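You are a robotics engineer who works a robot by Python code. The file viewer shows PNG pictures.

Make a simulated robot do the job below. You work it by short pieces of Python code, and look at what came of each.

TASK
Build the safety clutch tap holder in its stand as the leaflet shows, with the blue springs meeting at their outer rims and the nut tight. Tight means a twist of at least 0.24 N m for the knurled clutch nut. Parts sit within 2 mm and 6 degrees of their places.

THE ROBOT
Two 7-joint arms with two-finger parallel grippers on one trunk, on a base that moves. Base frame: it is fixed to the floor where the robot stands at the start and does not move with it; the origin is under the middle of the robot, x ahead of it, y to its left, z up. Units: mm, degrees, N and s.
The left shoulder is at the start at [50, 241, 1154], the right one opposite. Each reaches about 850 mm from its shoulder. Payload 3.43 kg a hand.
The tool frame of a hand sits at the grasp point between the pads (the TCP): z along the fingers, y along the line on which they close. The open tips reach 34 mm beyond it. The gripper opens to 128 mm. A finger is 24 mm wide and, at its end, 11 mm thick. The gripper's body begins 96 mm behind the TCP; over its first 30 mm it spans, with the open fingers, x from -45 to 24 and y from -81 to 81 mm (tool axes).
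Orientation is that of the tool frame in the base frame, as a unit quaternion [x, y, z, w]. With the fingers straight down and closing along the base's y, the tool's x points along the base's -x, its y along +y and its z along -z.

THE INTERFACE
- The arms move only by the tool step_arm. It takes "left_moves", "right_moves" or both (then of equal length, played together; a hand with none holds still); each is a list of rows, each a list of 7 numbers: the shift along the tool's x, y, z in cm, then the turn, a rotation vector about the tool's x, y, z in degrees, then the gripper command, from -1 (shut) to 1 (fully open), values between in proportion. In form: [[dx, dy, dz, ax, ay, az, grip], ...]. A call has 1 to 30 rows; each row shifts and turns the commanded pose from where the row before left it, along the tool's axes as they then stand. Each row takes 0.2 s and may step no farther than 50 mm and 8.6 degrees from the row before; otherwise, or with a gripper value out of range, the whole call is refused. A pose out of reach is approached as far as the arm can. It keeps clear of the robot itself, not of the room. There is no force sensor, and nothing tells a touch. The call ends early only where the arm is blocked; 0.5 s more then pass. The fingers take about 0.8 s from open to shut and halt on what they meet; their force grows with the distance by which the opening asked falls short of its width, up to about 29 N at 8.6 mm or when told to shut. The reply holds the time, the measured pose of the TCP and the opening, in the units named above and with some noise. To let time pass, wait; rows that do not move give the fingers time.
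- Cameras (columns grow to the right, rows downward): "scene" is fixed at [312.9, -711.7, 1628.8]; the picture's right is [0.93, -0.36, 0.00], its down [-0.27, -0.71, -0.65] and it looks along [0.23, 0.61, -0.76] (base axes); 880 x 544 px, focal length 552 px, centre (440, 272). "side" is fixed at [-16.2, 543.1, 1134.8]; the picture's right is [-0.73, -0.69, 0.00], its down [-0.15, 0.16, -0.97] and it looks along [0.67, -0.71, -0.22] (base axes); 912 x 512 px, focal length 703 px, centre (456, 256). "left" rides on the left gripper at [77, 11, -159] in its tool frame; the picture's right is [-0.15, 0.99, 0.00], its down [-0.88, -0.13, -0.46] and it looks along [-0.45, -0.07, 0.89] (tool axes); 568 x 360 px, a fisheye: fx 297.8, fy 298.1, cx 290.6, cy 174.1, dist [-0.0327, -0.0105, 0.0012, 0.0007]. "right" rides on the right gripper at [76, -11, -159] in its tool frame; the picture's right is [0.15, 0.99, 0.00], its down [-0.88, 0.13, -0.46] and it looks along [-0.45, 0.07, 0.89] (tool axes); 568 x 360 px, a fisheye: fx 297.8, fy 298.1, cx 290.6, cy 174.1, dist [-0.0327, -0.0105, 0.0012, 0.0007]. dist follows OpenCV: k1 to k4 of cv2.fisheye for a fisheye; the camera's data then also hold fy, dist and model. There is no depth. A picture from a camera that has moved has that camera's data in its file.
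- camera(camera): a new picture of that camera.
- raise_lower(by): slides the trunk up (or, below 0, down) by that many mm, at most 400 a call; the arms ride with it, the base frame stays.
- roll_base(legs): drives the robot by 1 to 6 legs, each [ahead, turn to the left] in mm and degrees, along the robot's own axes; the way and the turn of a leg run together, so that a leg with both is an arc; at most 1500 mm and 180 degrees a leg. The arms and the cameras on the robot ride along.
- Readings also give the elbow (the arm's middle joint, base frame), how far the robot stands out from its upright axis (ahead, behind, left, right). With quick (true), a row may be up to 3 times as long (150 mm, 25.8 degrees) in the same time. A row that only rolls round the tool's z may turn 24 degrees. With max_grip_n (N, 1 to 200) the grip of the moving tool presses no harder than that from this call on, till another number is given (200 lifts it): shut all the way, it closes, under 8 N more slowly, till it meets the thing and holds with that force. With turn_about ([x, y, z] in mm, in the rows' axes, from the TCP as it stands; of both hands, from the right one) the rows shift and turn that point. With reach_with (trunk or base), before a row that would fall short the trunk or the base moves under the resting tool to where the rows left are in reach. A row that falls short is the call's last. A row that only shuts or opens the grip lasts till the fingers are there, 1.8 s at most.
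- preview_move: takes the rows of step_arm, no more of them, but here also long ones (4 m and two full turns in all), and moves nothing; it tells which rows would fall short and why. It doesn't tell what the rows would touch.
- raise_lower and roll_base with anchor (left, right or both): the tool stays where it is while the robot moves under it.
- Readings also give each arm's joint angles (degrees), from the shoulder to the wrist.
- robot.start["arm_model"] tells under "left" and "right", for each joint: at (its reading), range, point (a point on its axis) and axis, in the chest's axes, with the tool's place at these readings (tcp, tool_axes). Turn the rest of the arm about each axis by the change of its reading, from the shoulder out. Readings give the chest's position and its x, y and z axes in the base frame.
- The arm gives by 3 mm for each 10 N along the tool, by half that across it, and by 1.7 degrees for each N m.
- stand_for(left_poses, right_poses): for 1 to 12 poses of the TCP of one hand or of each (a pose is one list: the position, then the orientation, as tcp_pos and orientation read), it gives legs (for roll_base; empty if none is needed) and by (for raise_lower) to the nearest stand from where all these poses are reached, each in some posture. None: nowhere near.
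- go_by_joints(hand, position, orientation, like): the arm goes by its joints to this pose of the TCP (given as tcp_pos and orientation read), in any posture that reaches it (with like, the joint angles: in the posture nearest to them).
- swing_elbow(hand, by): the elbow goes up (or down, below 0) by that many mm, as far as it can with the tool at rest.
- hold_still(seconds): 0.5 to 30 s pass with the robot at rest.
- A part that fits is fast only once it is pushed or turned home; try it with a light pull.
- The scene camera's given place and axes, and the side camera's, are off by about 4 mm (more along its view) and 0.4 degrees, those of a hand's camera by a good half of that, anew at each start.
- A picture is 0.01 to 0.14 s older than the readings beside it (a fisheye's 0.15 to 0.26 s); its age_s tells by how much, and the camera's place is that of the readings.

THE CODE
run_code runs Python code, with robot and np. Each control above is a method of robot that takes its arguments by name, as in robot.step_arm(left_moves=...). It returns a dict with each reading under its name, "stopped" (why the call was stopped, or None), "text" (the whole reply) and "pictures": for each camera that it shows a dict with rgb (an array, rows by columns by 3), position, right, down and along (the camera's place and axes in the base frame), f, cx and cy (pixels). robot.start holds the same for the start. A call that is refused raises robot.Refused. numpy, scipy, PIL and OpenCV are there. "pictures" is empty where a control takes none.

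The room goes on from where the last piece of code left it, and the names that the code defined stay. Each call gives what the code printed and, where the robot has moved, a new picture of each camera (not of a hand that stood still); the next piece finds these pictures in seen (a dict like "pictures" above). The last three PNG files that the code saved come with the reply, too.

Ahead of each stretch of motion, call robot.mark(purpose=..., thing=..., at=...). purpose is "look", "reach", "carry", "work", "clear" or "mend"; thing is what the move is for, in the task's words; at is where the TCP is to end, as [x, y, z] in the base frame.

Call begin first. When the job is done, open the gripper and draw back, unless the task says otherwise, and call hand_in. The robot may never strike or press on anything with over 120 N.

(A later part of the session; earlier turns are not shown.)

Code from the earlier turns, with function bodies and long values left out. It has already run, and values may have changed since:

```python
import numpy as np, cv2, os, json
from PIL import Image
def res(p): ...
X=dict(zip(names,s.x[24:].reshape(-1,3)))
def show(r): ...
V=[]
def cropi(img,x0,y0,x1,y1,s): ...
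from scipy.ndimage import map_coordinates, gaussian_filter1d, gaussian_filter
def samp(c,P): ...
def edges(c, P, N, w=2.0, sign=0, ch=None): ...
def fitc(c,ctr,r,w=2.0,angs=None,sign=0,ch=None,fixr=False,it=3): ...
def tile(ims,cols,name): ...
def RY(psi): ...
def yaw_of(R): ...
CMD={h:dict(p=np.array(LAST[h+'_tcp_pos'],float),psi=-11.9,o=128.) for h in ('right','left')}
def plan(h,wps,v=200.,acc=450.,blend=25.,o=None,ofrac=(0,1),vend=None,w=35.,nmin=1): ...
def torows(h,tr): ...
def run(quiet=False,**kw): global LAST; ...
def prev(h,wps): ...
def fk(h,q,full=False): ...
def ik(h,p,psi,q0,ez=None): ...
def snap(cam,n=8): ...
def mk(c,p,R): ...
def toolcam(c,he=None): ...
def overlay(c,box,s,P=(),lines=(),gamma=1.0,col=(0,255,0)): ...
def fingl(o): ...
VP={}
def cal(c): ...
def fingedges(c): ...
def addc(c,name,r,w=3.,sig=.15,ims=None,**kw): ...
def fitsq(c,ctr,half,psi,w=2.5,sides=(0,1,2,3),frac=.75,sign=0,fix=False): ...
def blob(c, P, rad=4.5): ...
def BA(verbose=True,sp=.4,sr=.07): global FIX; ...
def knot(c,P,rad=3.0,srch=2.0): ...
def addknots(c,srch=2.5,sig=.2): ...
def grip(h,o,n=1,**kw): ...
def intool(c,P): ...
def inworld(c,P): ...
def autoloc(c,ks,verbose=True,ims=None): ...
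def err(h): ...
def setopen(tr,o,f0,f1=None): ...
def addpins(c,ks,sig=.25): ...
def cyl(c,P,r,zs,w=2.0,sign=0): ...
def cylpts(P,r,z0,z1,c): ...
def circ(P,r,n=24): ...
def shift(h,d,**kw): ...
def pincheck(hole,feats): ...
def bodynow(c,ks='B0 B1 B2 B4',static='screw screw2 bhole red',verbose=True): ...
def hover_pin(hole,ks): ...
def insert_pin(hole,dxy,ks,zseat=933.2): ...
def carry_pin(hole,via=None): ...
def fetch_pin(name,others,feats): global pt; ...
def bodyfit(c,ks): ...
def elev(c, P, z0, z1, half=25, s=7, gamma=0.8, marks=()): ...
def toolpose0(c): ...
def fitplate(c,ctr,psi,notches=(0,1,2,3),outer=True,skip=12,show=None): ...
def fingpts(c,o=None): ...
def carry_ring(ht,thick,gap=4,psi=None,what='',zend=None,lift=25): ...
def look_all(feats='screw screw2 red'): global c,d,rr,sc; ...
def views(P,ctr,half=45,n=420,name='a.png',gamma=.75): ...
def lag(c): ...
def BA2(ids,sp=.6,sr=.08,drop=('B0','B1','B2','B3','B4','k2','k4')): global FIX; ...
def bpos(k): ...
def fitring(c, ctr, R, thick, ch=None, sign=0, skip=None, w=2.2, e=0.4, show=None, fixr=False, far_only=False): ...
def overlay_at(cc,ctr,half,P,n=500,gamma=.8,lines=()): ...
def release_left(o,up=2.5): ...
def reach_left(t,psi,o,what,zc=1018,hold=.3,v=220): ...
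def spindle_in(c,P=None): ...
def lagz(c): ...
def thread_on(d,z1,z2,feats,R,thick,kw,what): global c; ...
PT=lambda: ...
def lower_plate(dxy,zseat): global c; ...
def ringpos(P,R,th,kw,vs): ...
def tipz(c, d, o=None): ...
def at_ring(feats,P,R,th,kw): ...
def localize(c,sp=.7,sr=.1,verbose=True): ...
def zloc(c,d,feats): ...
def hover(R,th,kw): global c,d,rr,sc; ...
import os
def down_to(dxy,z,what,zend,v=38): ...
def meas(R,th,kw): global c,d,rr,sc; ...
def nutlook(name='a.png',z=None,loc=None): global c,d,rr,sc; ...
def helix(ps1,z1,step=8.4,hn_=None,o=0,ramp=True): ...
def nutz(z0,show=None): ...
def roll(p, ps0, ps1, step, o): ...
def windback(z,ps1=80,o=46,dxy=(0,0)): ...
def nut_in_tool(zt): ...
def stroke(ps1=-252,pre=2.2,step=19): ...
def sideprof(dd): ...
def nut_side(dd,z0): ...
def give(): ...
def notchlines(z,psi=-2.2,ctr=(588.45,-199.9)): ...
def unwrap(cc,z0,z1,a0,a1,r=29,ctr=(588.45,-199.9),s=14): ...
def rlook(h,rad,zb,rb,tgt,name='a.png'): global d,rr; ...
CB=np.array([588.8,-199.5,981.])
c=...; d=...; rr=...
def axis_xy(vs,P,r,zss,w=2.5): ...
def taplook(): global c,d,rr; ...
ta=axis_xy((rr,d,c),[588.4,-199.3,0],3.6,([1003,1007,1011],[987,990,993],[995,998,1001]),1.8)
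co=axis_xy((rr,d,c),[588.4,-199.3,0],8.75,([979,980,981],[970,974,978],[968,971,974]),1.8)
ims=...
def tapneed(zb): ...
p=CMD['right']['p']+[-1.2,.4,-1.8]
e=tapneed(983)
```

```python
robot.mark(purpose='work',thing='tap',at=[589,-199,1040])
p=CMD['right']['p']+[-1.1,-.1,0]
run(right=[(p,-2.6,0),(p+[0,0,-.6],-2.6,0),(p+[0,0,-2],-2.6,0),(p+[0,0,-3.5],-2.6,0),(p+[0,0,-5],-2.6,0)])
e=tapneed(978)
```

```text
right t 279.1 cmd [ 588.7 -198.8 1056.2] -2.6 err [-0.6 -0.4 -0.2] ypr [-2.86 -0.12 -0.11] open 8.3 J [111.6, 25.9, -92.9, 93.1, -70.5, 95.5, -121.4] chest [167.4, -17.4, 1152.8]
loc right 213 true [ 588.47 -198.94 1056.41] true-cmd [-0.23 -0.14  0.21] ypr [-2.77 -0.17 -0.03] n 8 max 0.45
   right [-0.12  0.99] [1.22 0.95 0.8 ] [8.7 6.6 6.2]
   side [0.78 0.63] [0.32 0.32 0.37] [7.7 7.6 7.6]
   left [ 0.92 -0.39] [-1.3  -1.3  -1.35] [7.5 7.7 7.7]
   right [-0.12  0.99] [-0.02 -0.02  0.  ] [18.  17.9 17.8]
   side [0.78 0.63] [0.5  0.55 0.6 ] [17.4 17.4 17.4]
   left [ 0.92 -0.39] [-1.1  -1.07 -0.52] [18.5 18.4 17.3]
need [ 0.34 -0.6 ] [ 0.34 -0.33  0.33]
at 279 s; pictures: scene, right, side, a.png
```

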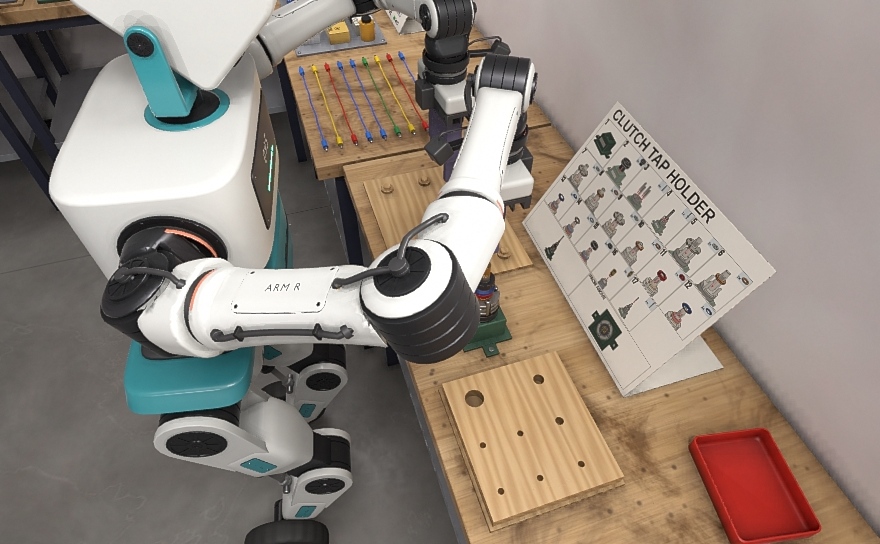

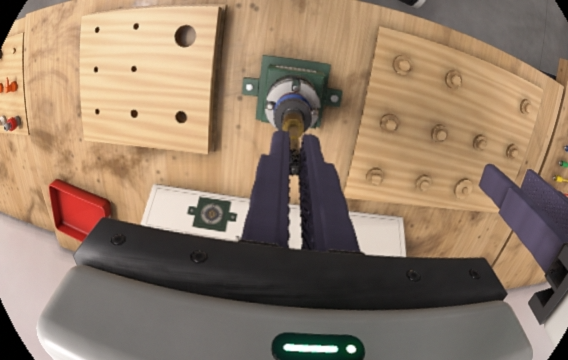

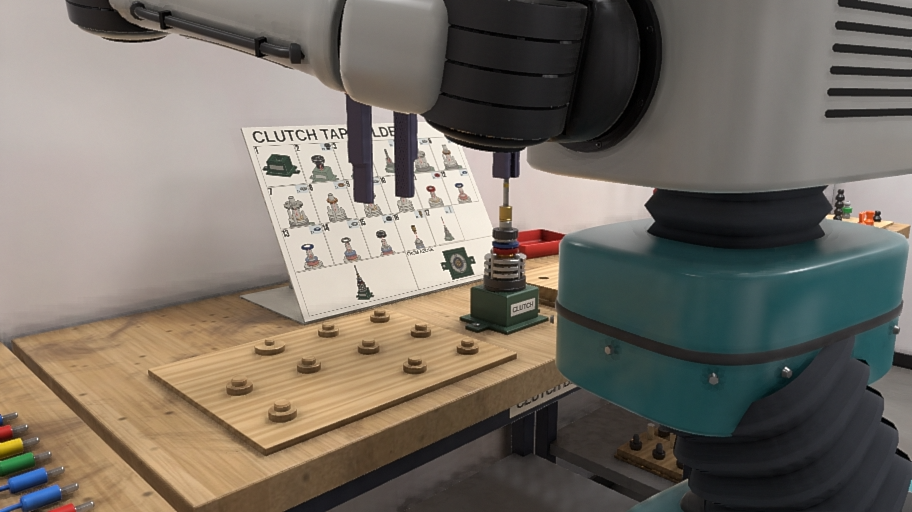

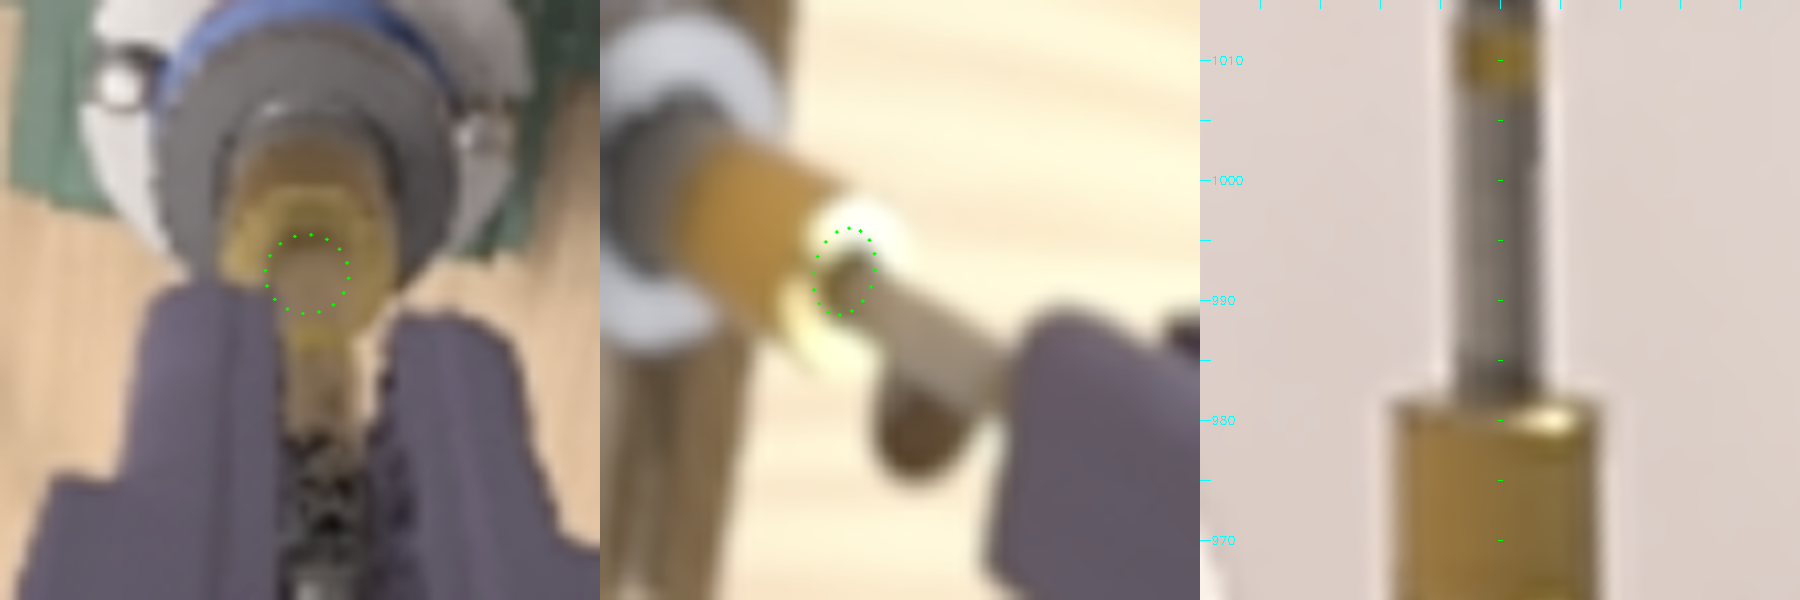

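```python
p=CMD['right']['p']+[.8,-.5,0]
def band():
    z=np.arange(975,1030,.1); G=np.stack([np.full_like(z,589),np.full_like(z,-199.2),z],-1); I=samp(cal(d),G); y=gaussian_filter1d(I[:,0]-I[:,2],8); k=z>985; return round(z[k][y[k].argmax()],1)
print('band',band())
z=1042.; Es=[]
for it in range(3):
    run(right=plan('right',[[p[0],p[1],z]],v=22))
    rr=snap('right',6); d=snap('side',10); autoloc(rr,'screw screw2 bhole red'); b=band(); lz=lagz(rr); print('band',b,'lag',lz)
    Es.append(elev(cal(d),CB,945,1040,half=22,s=9))
    if lz>5.3: break
    z-=(6.5-lz) if lz>2 else 7
tile(Es,len(Es),'a.png')
```

```text
band 1010.0
right t 280.2 cmd [ 589.5 -199.3 1042. ] -2.6 err [-1.7 -0.6  6.1] ypr [-2.86 -0.   -0.11] open 8.3 J [110.5, 26.1, -93.3, 93.5, -71.3, 94.6, -121.5] chest [166.1, -17.3, 1151.8]
loc right 215 true [ 589.04 -199.21 1046.58] true-cmd [-0.46  0.09  4.58] ypr [-2.78 -0.02 -0.02] n 8 max 0.85
band 1000.4 lag 5.341185174415386
at 280 s; pictures: scene, right, side, a.png
```

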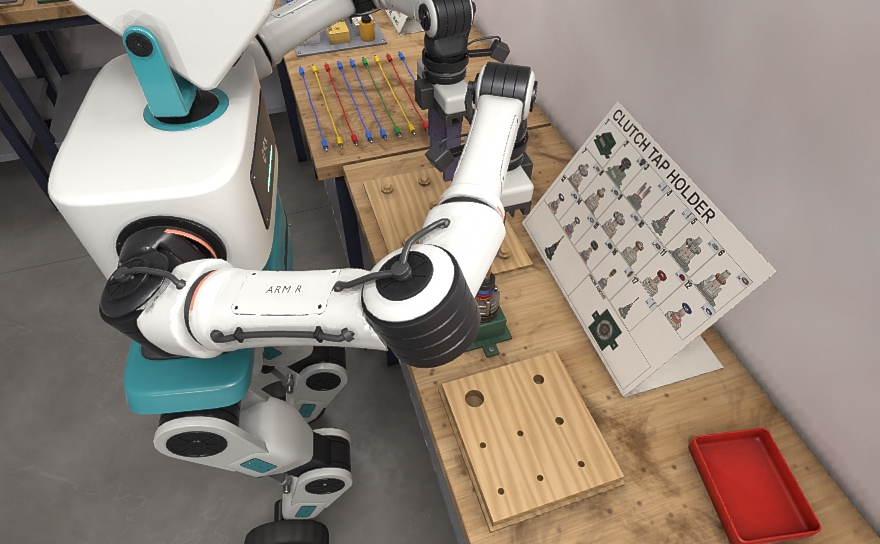

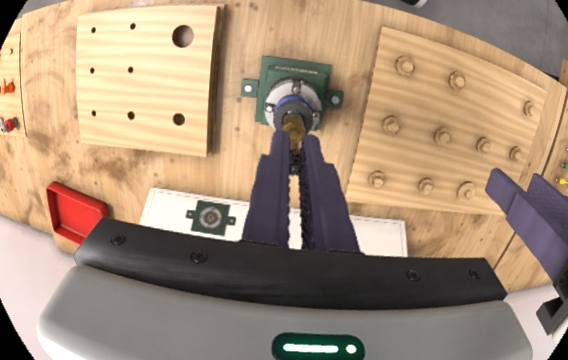

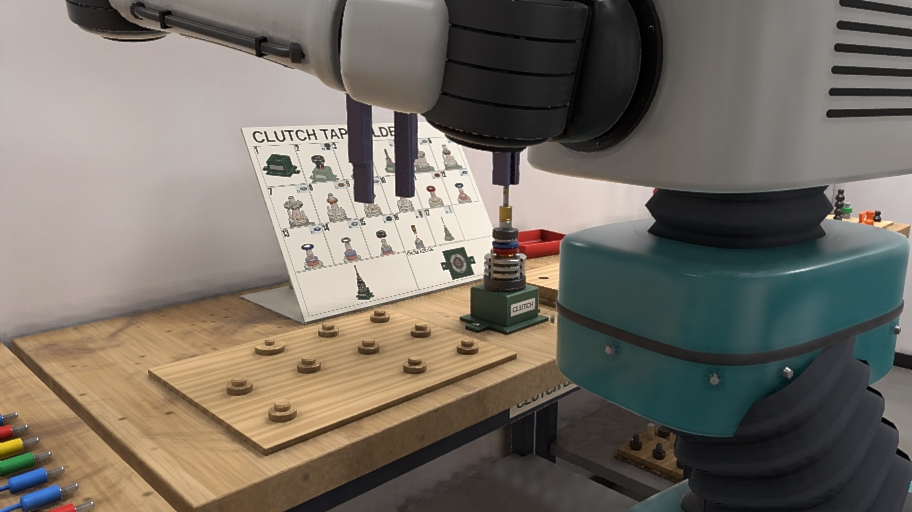

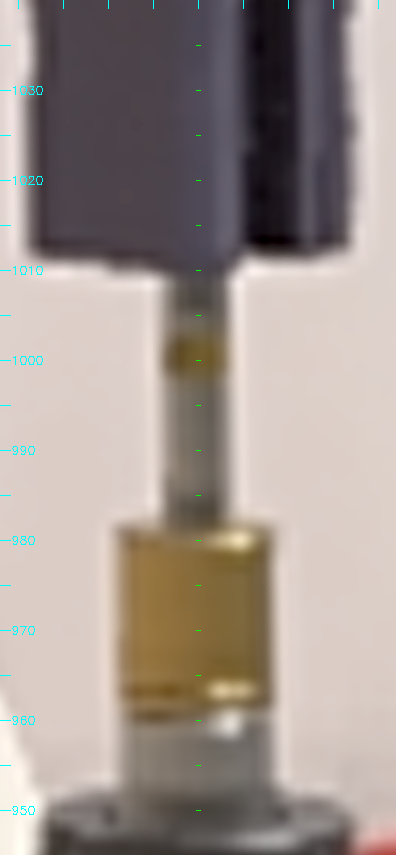

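```python
run(right=plan('right',[[p[0],p[1],1039.3]],v=15))
rr=snap('right',6); d=snap('side',10); autoloc(rr,'screw screw2 bhole red'); b1=band(); print('band',b1,'lag',lagz(rr)); E1=elev(cal(d),CB,900,1040,half=32,s=7)
if b1>999.6:
    run(right=plan('right',[[p[0],p[1],1051.5]],v=25))
    rr=snap('right',6); d=snap('side',10); autoloc(rr,'screw screw2 bhole red'); print('band',band(),'lag',lagz(rr))
E2=elev(cal(d),CB,900,1040,half=32,s=7); tile([E1,E2],2,'a.png')
```

```text
right t 280.9 cmd [ 589.5 -199.3 1039.3] -2.6 err [-0.8  0.4  3.6] ypr [-2.86  0.22 -0.23] open 8.3 J [110.2, 25.9, -93.5, 93.4, -71.6, 94.5, -121.4] chest [166.2, -17.5, 1151.7]
loc right 216 true [ 589.45 -198.85 1043.32] true-cmd [-0.05  0.45  4.02] ypr [-2.74  0.12 -0.14] n 8 max 0.18
band 996.8 lag 3.807913108469279
at 281 s; pictures: scene, right, side, a.png
```

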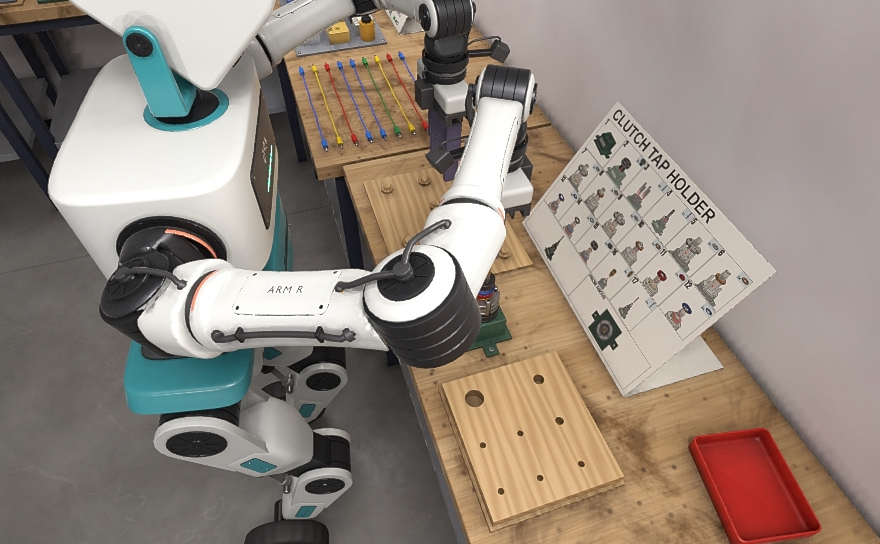

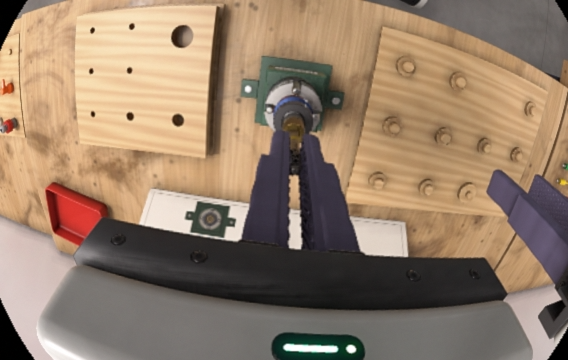

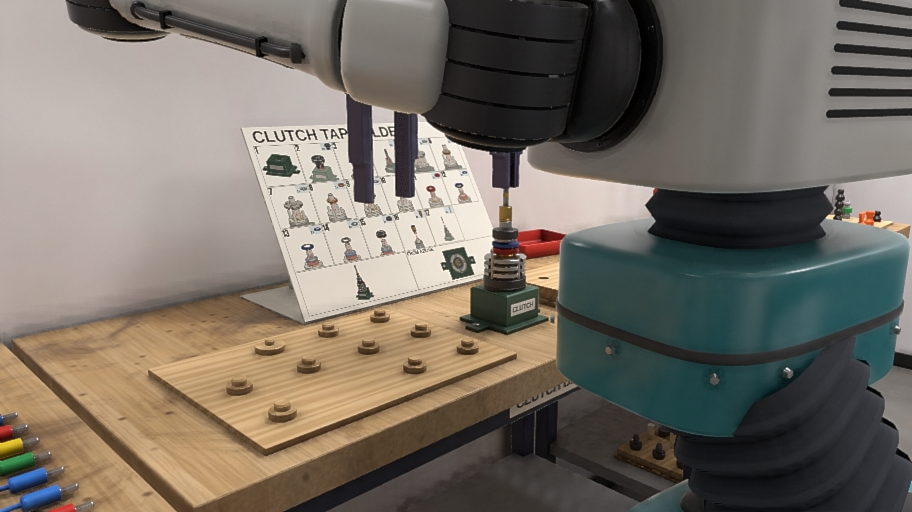

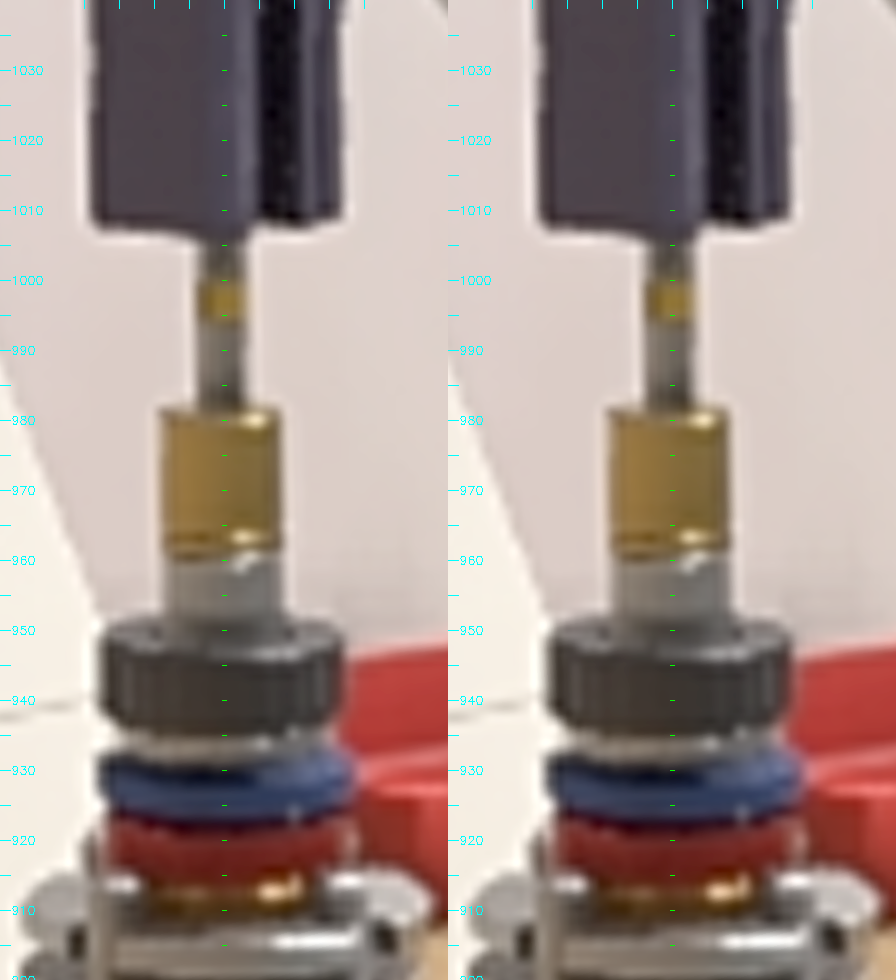

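```python
z=CMD['right']['p'][2]; b0=b1; Es=[E1]
for it in range(3):
    z-=4.5
    run(right=plan('right',[[p[0],p[1],z]],v=15))
    rr=snap('right',6); d=snap('side',10); autoloc(rr,'screw screw2 bhole red'); b=band(); lz=lagz(rr); print('band',b,'lag',lz)
    Es.append(elev(cal(d),CB,900,1040,half=32,s=7))
    if lz>6.5: break
tile(Es,len(Es),'a.png')
```

```text
right t 281.5 cmd [ 589.5 -199.3 1034.8] -2.6 err [-1.2  0.4  8. ] ypr [-2.86 -0.23  0.01] open 8.3 J [110.1, 26.1, -93.5, 93.8, -71.8, 94.2, -121.3] chest [165.7, -17.3, 1151.8]
loc right 217 true [ 588.79 -199.26 1041.92] true-cmd [-0.71  0.04  7.12] ypr [-2.76 -0.19 -0.13] n 8 max 0.20
band 996.4 lag 7.558074079594576
at 282 s; pictures: scene, side, a.png
```

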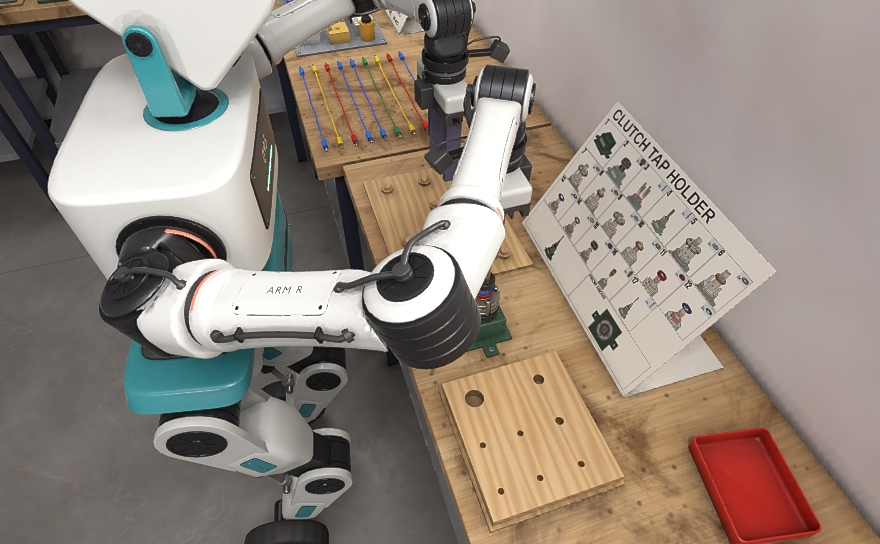

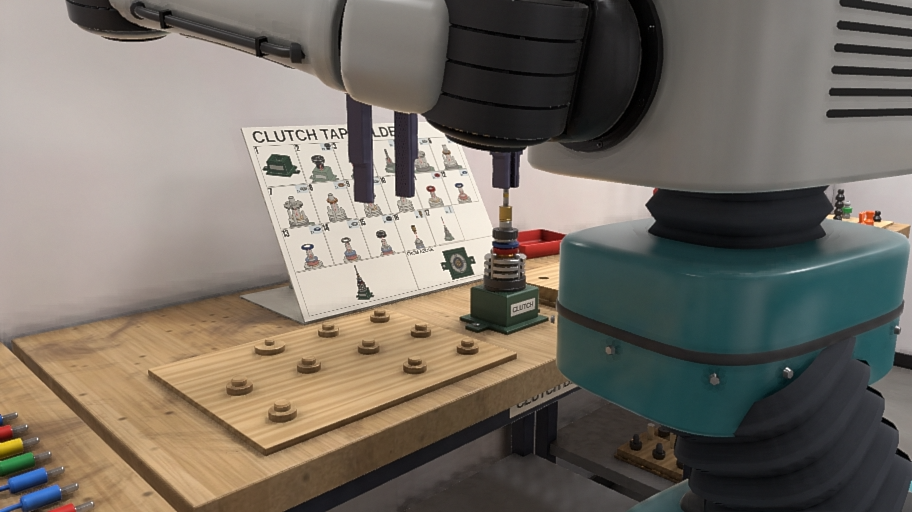

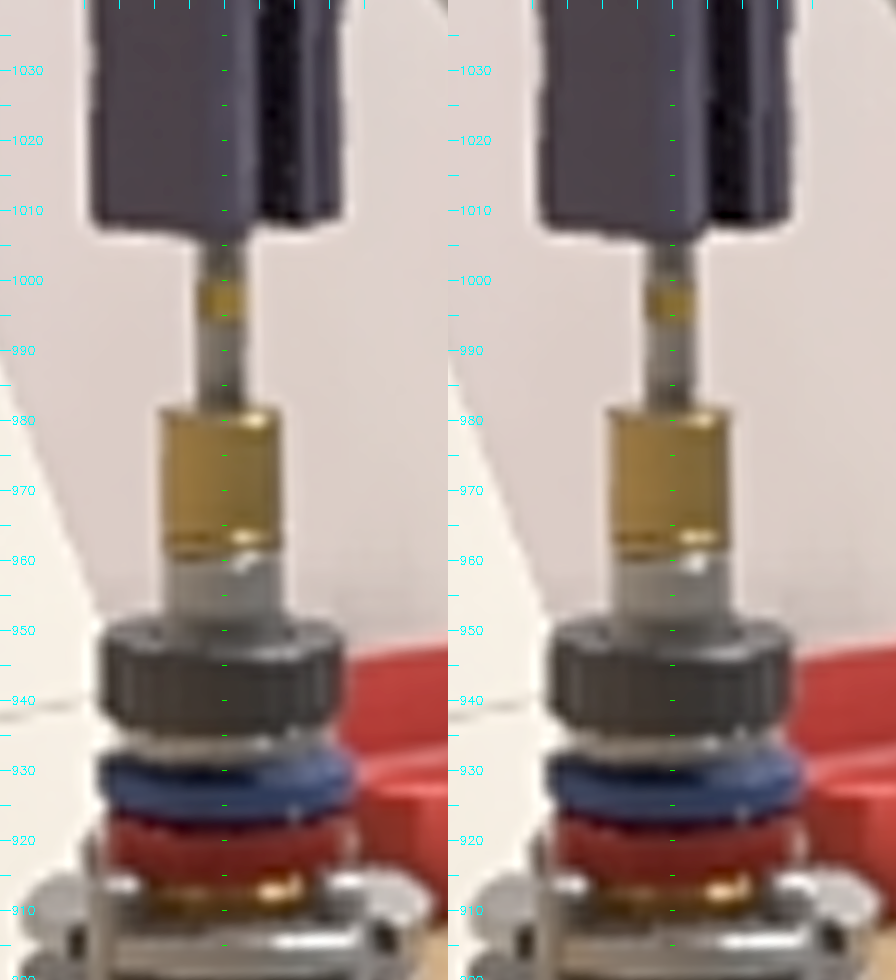

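```python
for v in V[:45]:
    if v['cam']=='right': print(v.get('id'),np.round(v.get('cp',[0,0,0])),round(v.get('t',0)),v.get('open'))
tile([elev(cal(d),[588.45,-199.9,0],850,930,half=45,s=12,gamma=.55)],1,'a.png')
```

```text
0 [0 0 0] 0 128.0
2 [0 0 0] 0 128.0
4 [ 517. -341.  985.] 6 128.0
5 [ 518. -342.  914.] 8 77.9
7 [ 518. -342.  892.] 10 60.1
8 [ 588. -201.  944.] 12 60.1
10 [ 588. -200.  936.] 13 60.1
11 [ 588. -200.  926.] 14 60.1
12 [ 588. -200.  898.] 15 60.1
13 [ 588. -200.  906.] 16 60.1
14 [ 500. -417.  886.] 20 25.9
16 [ 500. -417.  886.] 20 6.5
17 [ 609. -200.  952.] 23 6.5
19 [ 611. -202.  945.] 24 6.5
20 [ 611. -201.  936.] 25 6.5
21 [ 611. -201.  925.] 26 6.5
22 [ 611. -201.  936.] 27 6.5
23 [ 611. -201.  940.] 27 6.5
24 [ 611. -200.  927.] 28 6.5
25 [ 611. -200.  932.] 29 23.8
26 [ 560. -419.  886.] 32 23.8
27 [ 560. -419.  886.] 33 6.1
28 [ 592. -178.  947.] 36 6.1
30 [ 592. -178.  939.] 36 6.1
31 [ 592. -178.  928.] 37 6.1
32 [ 592. -178.  933.] 38 23.4
33 [ 557. -489.  887.] 41 23.4
34 [ 557. -489.  887.] 42 6.5
35 [ 589. -223.  950.] 45 6.5
37 [ 589. -222.  939.] 46 6.5
38 [ 589. -222.  928.] 47 6.5
39 [ 589. -222.  933.] 48 23.6
40 [ 497. -487.  887.] 51 23.6
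41 [ 497. -487.  887.] 52 6.9
42 [ 567. -199.  948.] 54 6.9
44 [ 566. -199.  939.] 55 6.9
at 282 s; pictures: a.png
```

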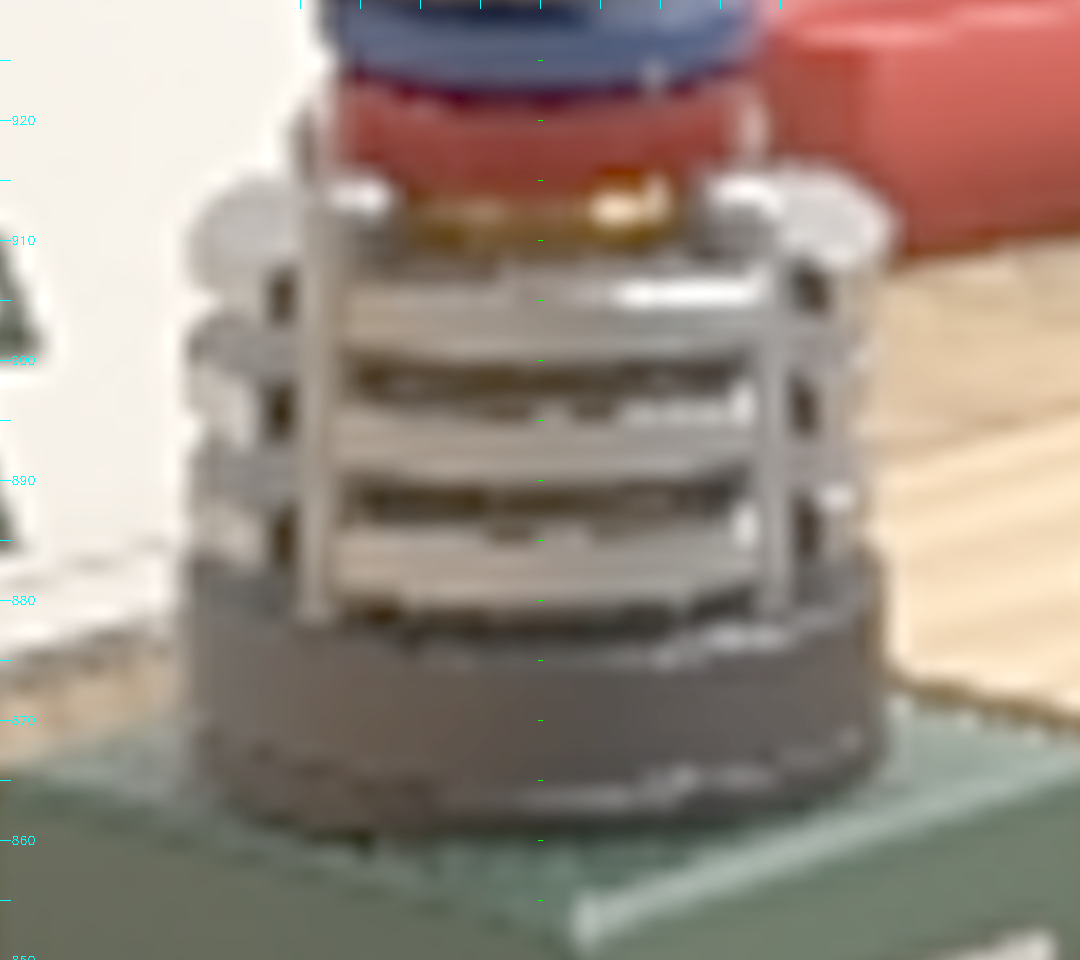

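```python
v=V[5]; ims=[]
for k in ('h1','h2','h3','h4'):
    P=X[k].copy(); P[2]=871.2
    ims.append(overlay_at(cal(v),P,8,circ(P,4.2,20)+circ(P-[0,0,11],4.0,40),n=450,gamma=.45))
v=V[13]
for k in ('B1','B2','B3','B4'):
    P=bpos(k)
    ims.append(overlay_at(cal(v),P,8,circ(P,4.2,20)+circ(P-[0,0,11],4.0,40),n=450,gamma=.45))
tile(ims,4,'a.png')
print(sorted([f for f in os.listdir('pics') if f.endswith('side.png')],key=lambda s:int(s.split('_')[0]))[:40])
```

```text
['000_side.png', '001_side.png', '010_side.png', '011_side.png', '012_side.png', '013_side.png', '014_side.png', '015_side.png', '016_side.png', '017_side.png', '041_side.png', '059_side.png', '060_side.png', '061_side.png', '062_side.png', '063_side.png', '064_side.png', '065_side.png', '066_side.png', '067_side.png', '070_side.png', '080_side.png', '098_side.png', '109_side.png', '127_side.png', '128_side.png', '129_side.png', '130_side.png', '131_side.png', '132_side.png', '133_side.png', '134_side.png', '135_side.png', '145_side.png', '146_side.png', '147_side.png', '148_side.png', '149_side.png', '150_side.png', '151_side.png']
at 282 s; pictures: a.png
```

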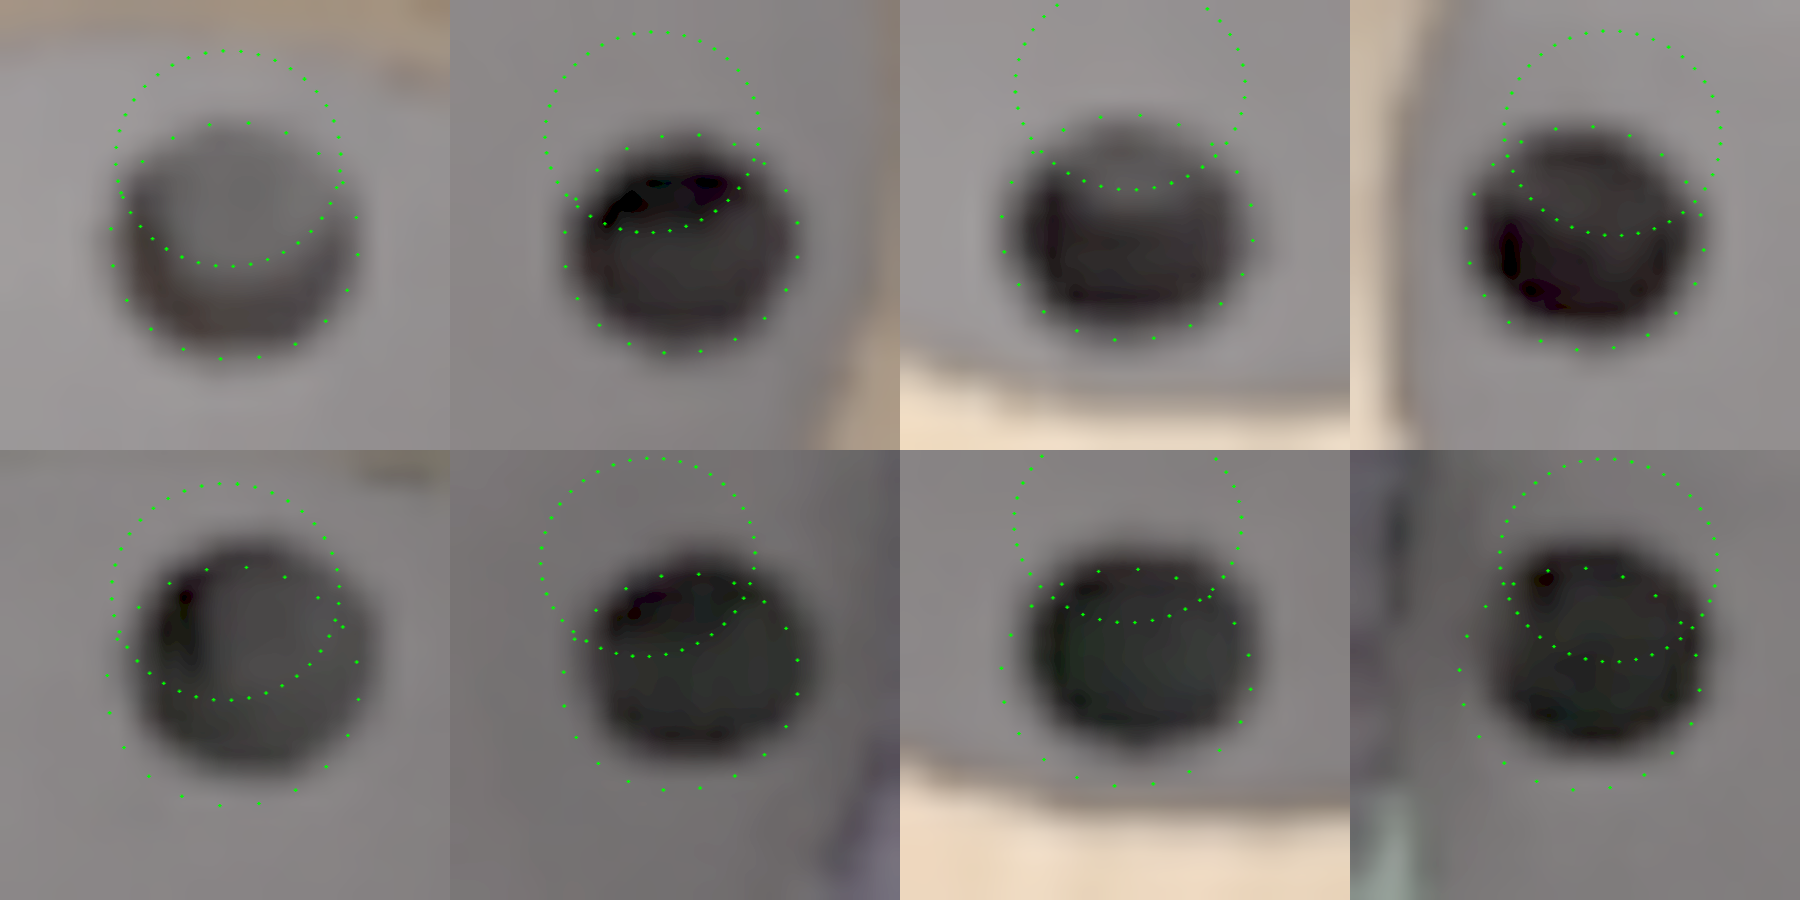

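```python
import json
fs=sorted([f for f in os.listdir('pics') if f.endswith('side.png')],key=lambda s:int(s.split('_')[0]))
print(list(json.load(open('pics/'+fs[20].replace('png','json'))).items()))
def sidepic(f):
    cc=dict(d); cc['rgb']=np.array(Image.open('pics/'+f).convert('RGB')); return cal(cc)
sel=[fs[0]]+fs[34:120:6]
tile([cv2.putText(elev(sidepic(f),[611,-200.5,0],850,950,half=45,s=3.4),f[:4],(200,20),0,.6,(0,0,255),2) for f in sel],8,'a.png')
```

```text
[('position', [-16.2, 543.1, 1134.8]), ('right', [-0.7284, -0.6852, 0.0]), ('down', [-0.1523, 0.1619, -0.975]), ('along', [0.668, -0.7102, -0.2223]), ('f', 703.4), ('cx', 456.0), ('cy', 256.0), ('age_s', 0.071)]
at 282 s; pictures: none, as the robot has not moved
```

View /workdir/runs/start0/a.png

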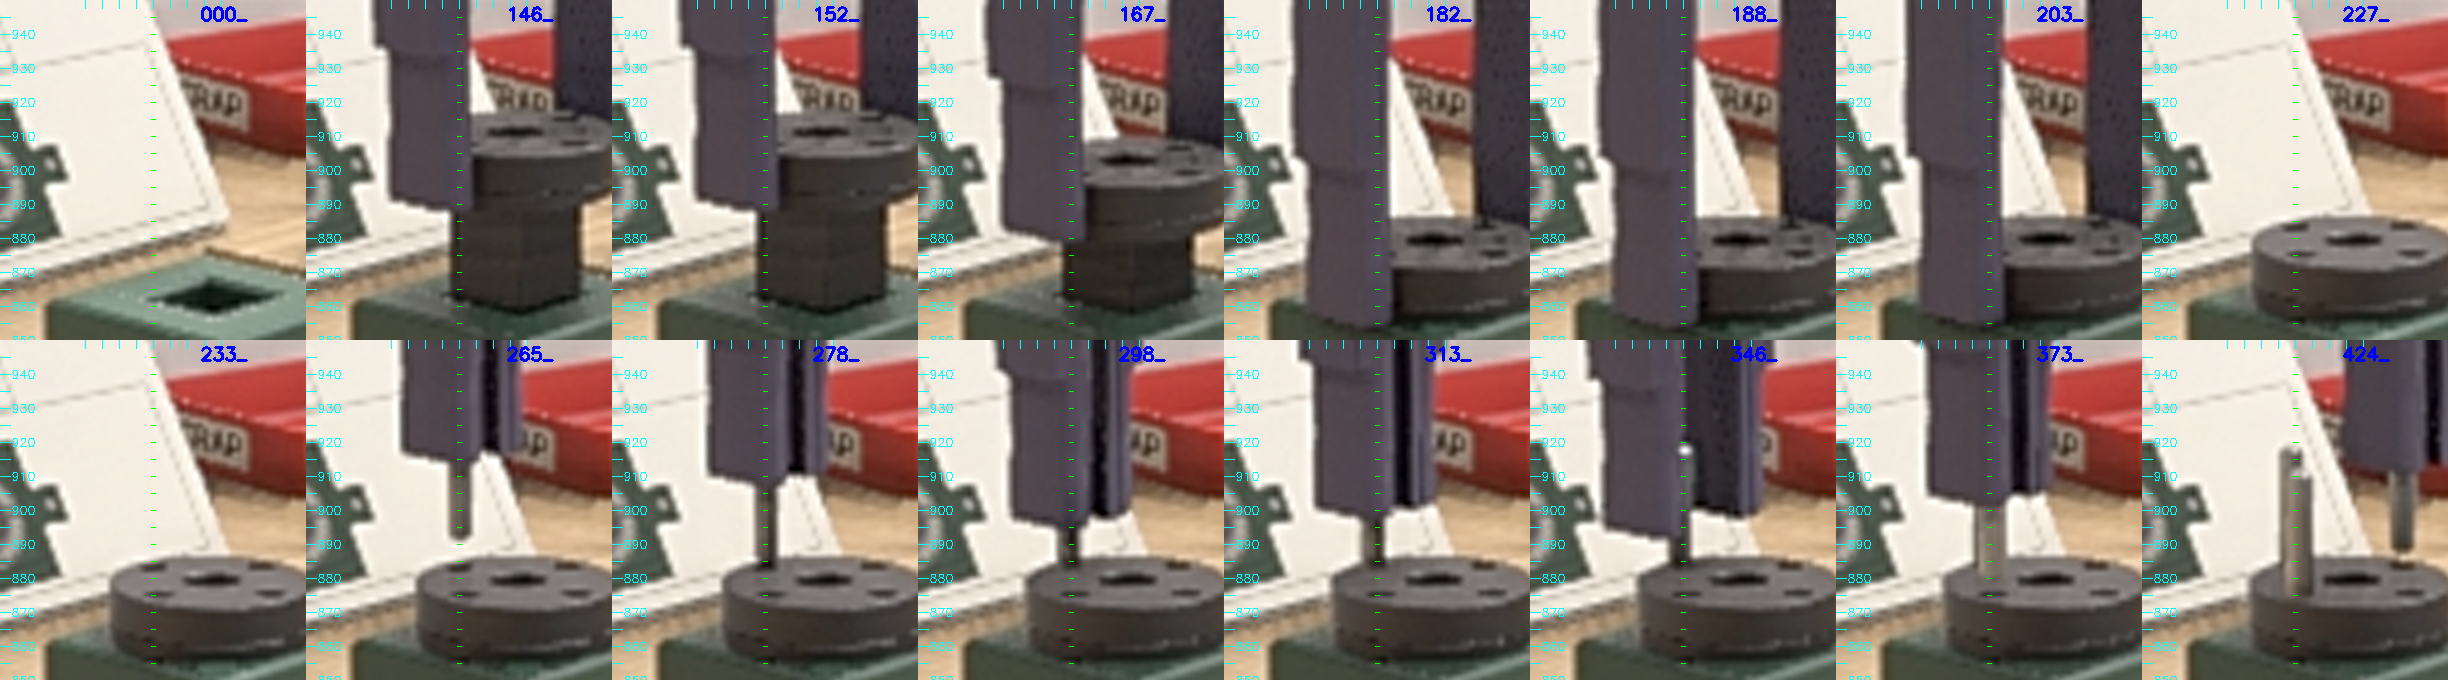

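```python
def avgpic(names):
    cc=dict(d); cc['rgb']=np.mean([np.array(Image.open('pics/%s_side.png'%n).convert('RGB')).astype(float) for n in names],0).astype(np.uint8); return cal(cc)
have=set(f.split('_')[0] for f in fs)
pk=lambda a,b:['%03d'%i for i in range(a,b+1) if '%03d'%i in have]
Es=[elev(avgpic(pk(a_,b_)),[588.45,-199.9,0],850,930,half=38,s=8,gamma=.55) for a_,b_ in ((0,17),(145,152),(227,233))]
tile(Es,3,'b.png')
```

```text
at 282 s; pictures: b.png
```

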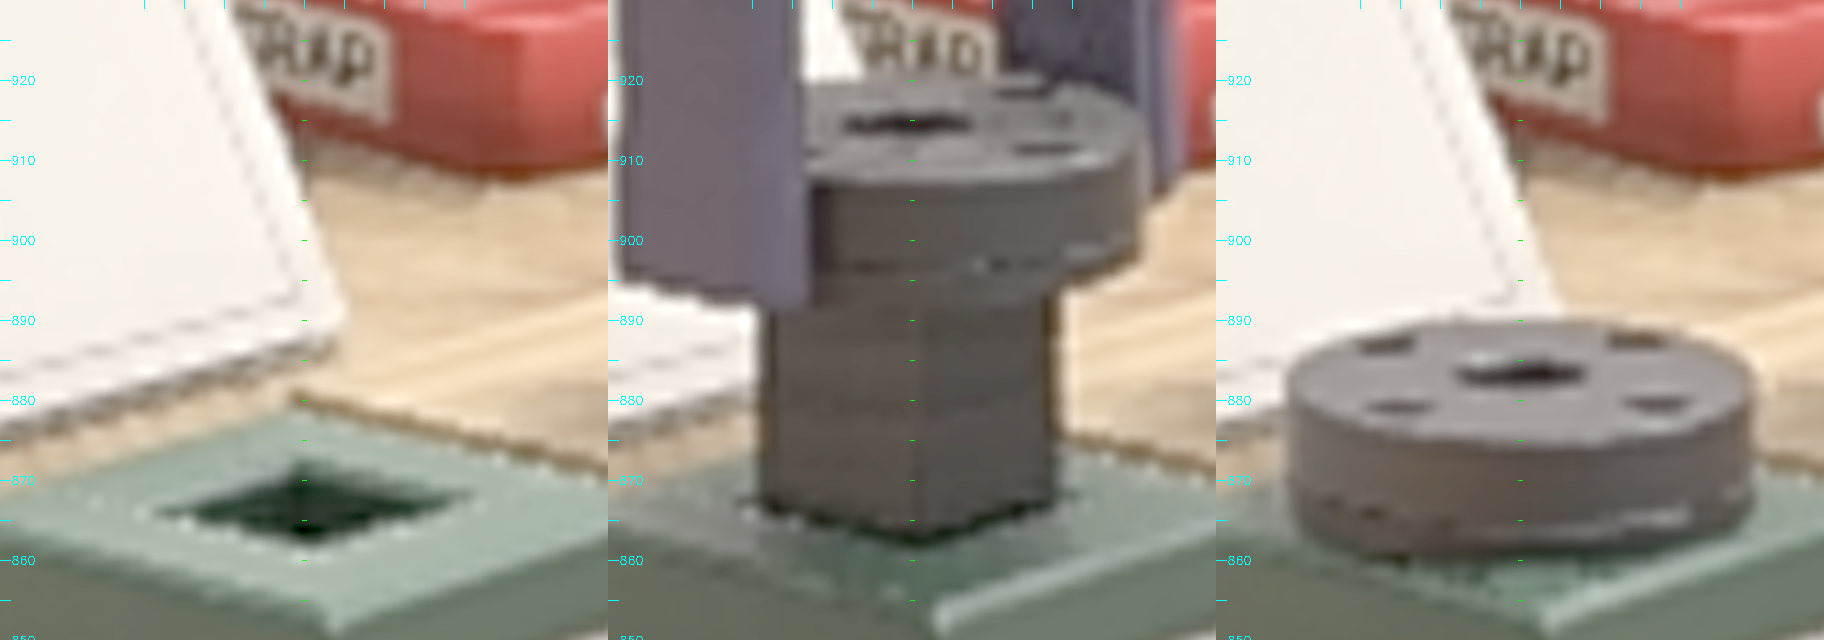

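```python
nums=[int(f.split('_')[0]) for f in fs]; cand=[n for n in nums if 560<n<760]; print(cand)
sel=cand[::max(1,len(cand)//8)][:8]
tile([cv2.putText(elev(avgpic(['%03d'%n]),[588.45,-199.9,0],862,932,half=34,s=6.5,gamma=.6),str(n),(330,20),0,.6,(0,0,255),2) for n in sel],4,'c.png')
```

```text
[564, 581, 582, 583, 584, 585, 609, 610, 611, 615, 635, 636, 637, 641, 660, 661, 662, 666, 674, 675, 676, 677, 683, 694, 695, 696, 697, 703, 723, 724, 725, 729, 748, 749, 750, 754]
at 282 s; pictures: c.png
```

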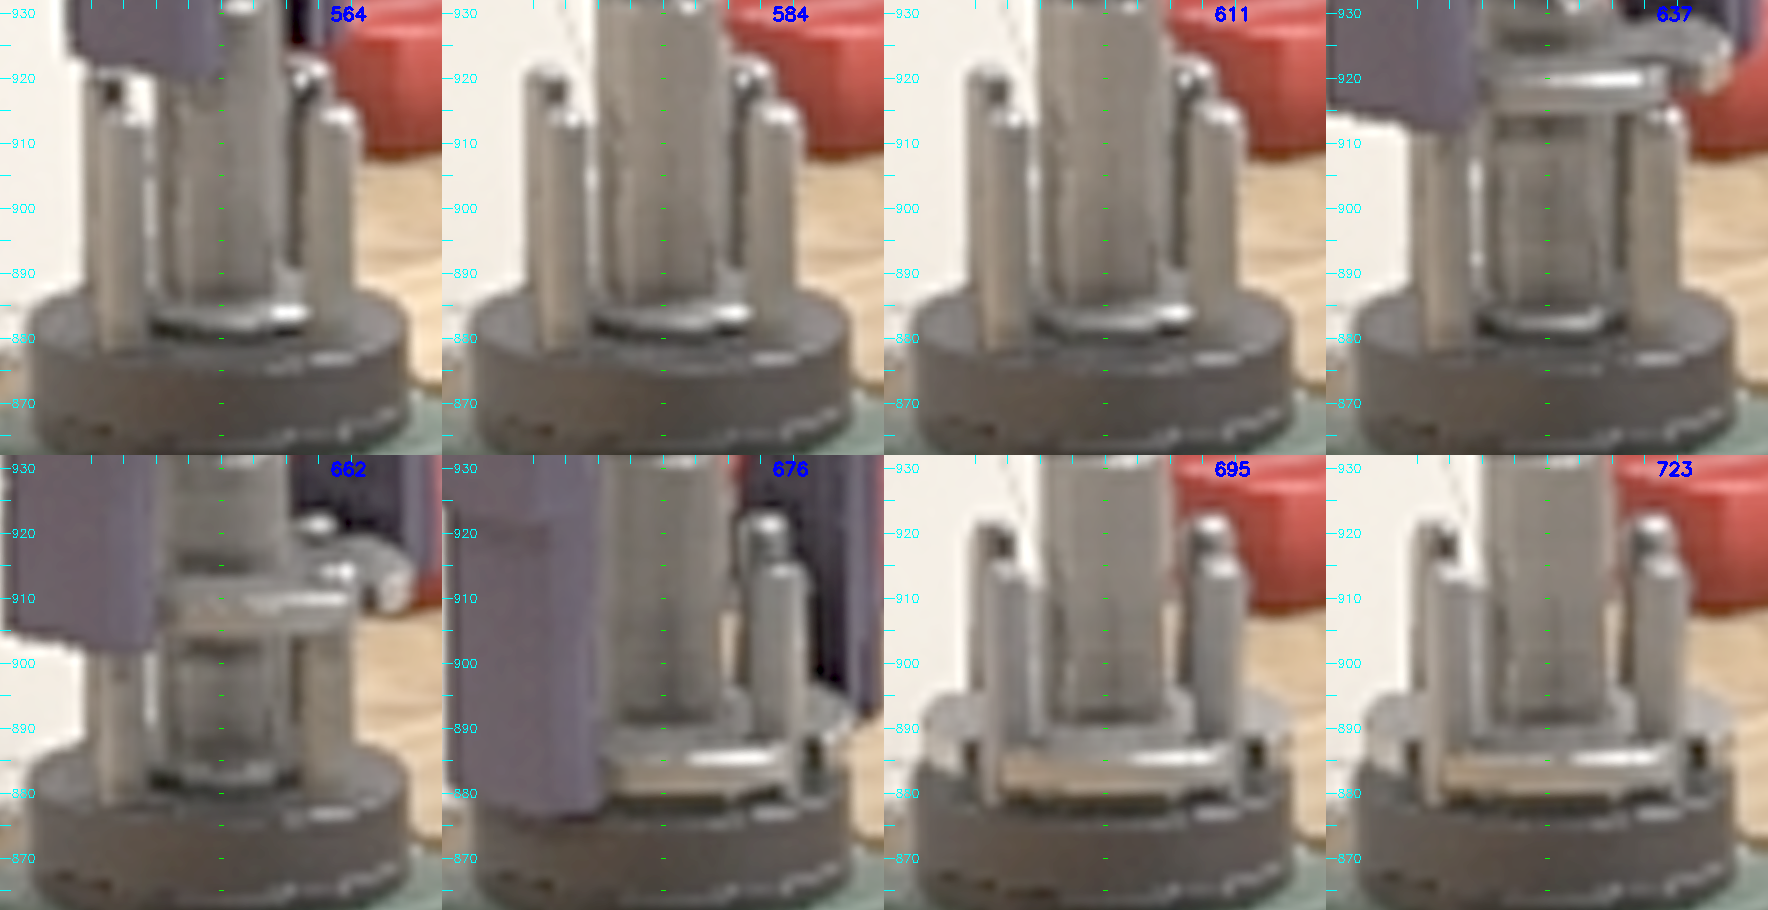

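```python
run(right=plan('right',[[p[0],p[1],1046.7]],v=25))
rr=snap('right',6); d=snap('side',10); autoloc(rr,'screw screw2 bhole red'); print('band',band(),'lag',lagz(rr))
tile([Es and elev(cal(d),CB,900,1040,half=32,s=7),E1],2,'a.png')
```

```text
right t 282.3 cmd [ 589.5 -199.3 1046.7] -2.6 err [-0.8  0.3 -3.8] ypr [-2.86 -0.   -0.11] open 8.3 J [110.2, 26.0, -93.3, 93.7, -71.5, 94.5, -121.3] chest [168.3, -18.7, 1152.8]
loc right 218 true [ 588.89 -199.29 1042.84] true-cmd [-0.61  0.01 -3.86] ypr [-2.75  0.04 -0.06] n 8 max 0.29
band 996.4 lag -3.8293836660773195
at 282 s; pictures: scene, side, a.png
```

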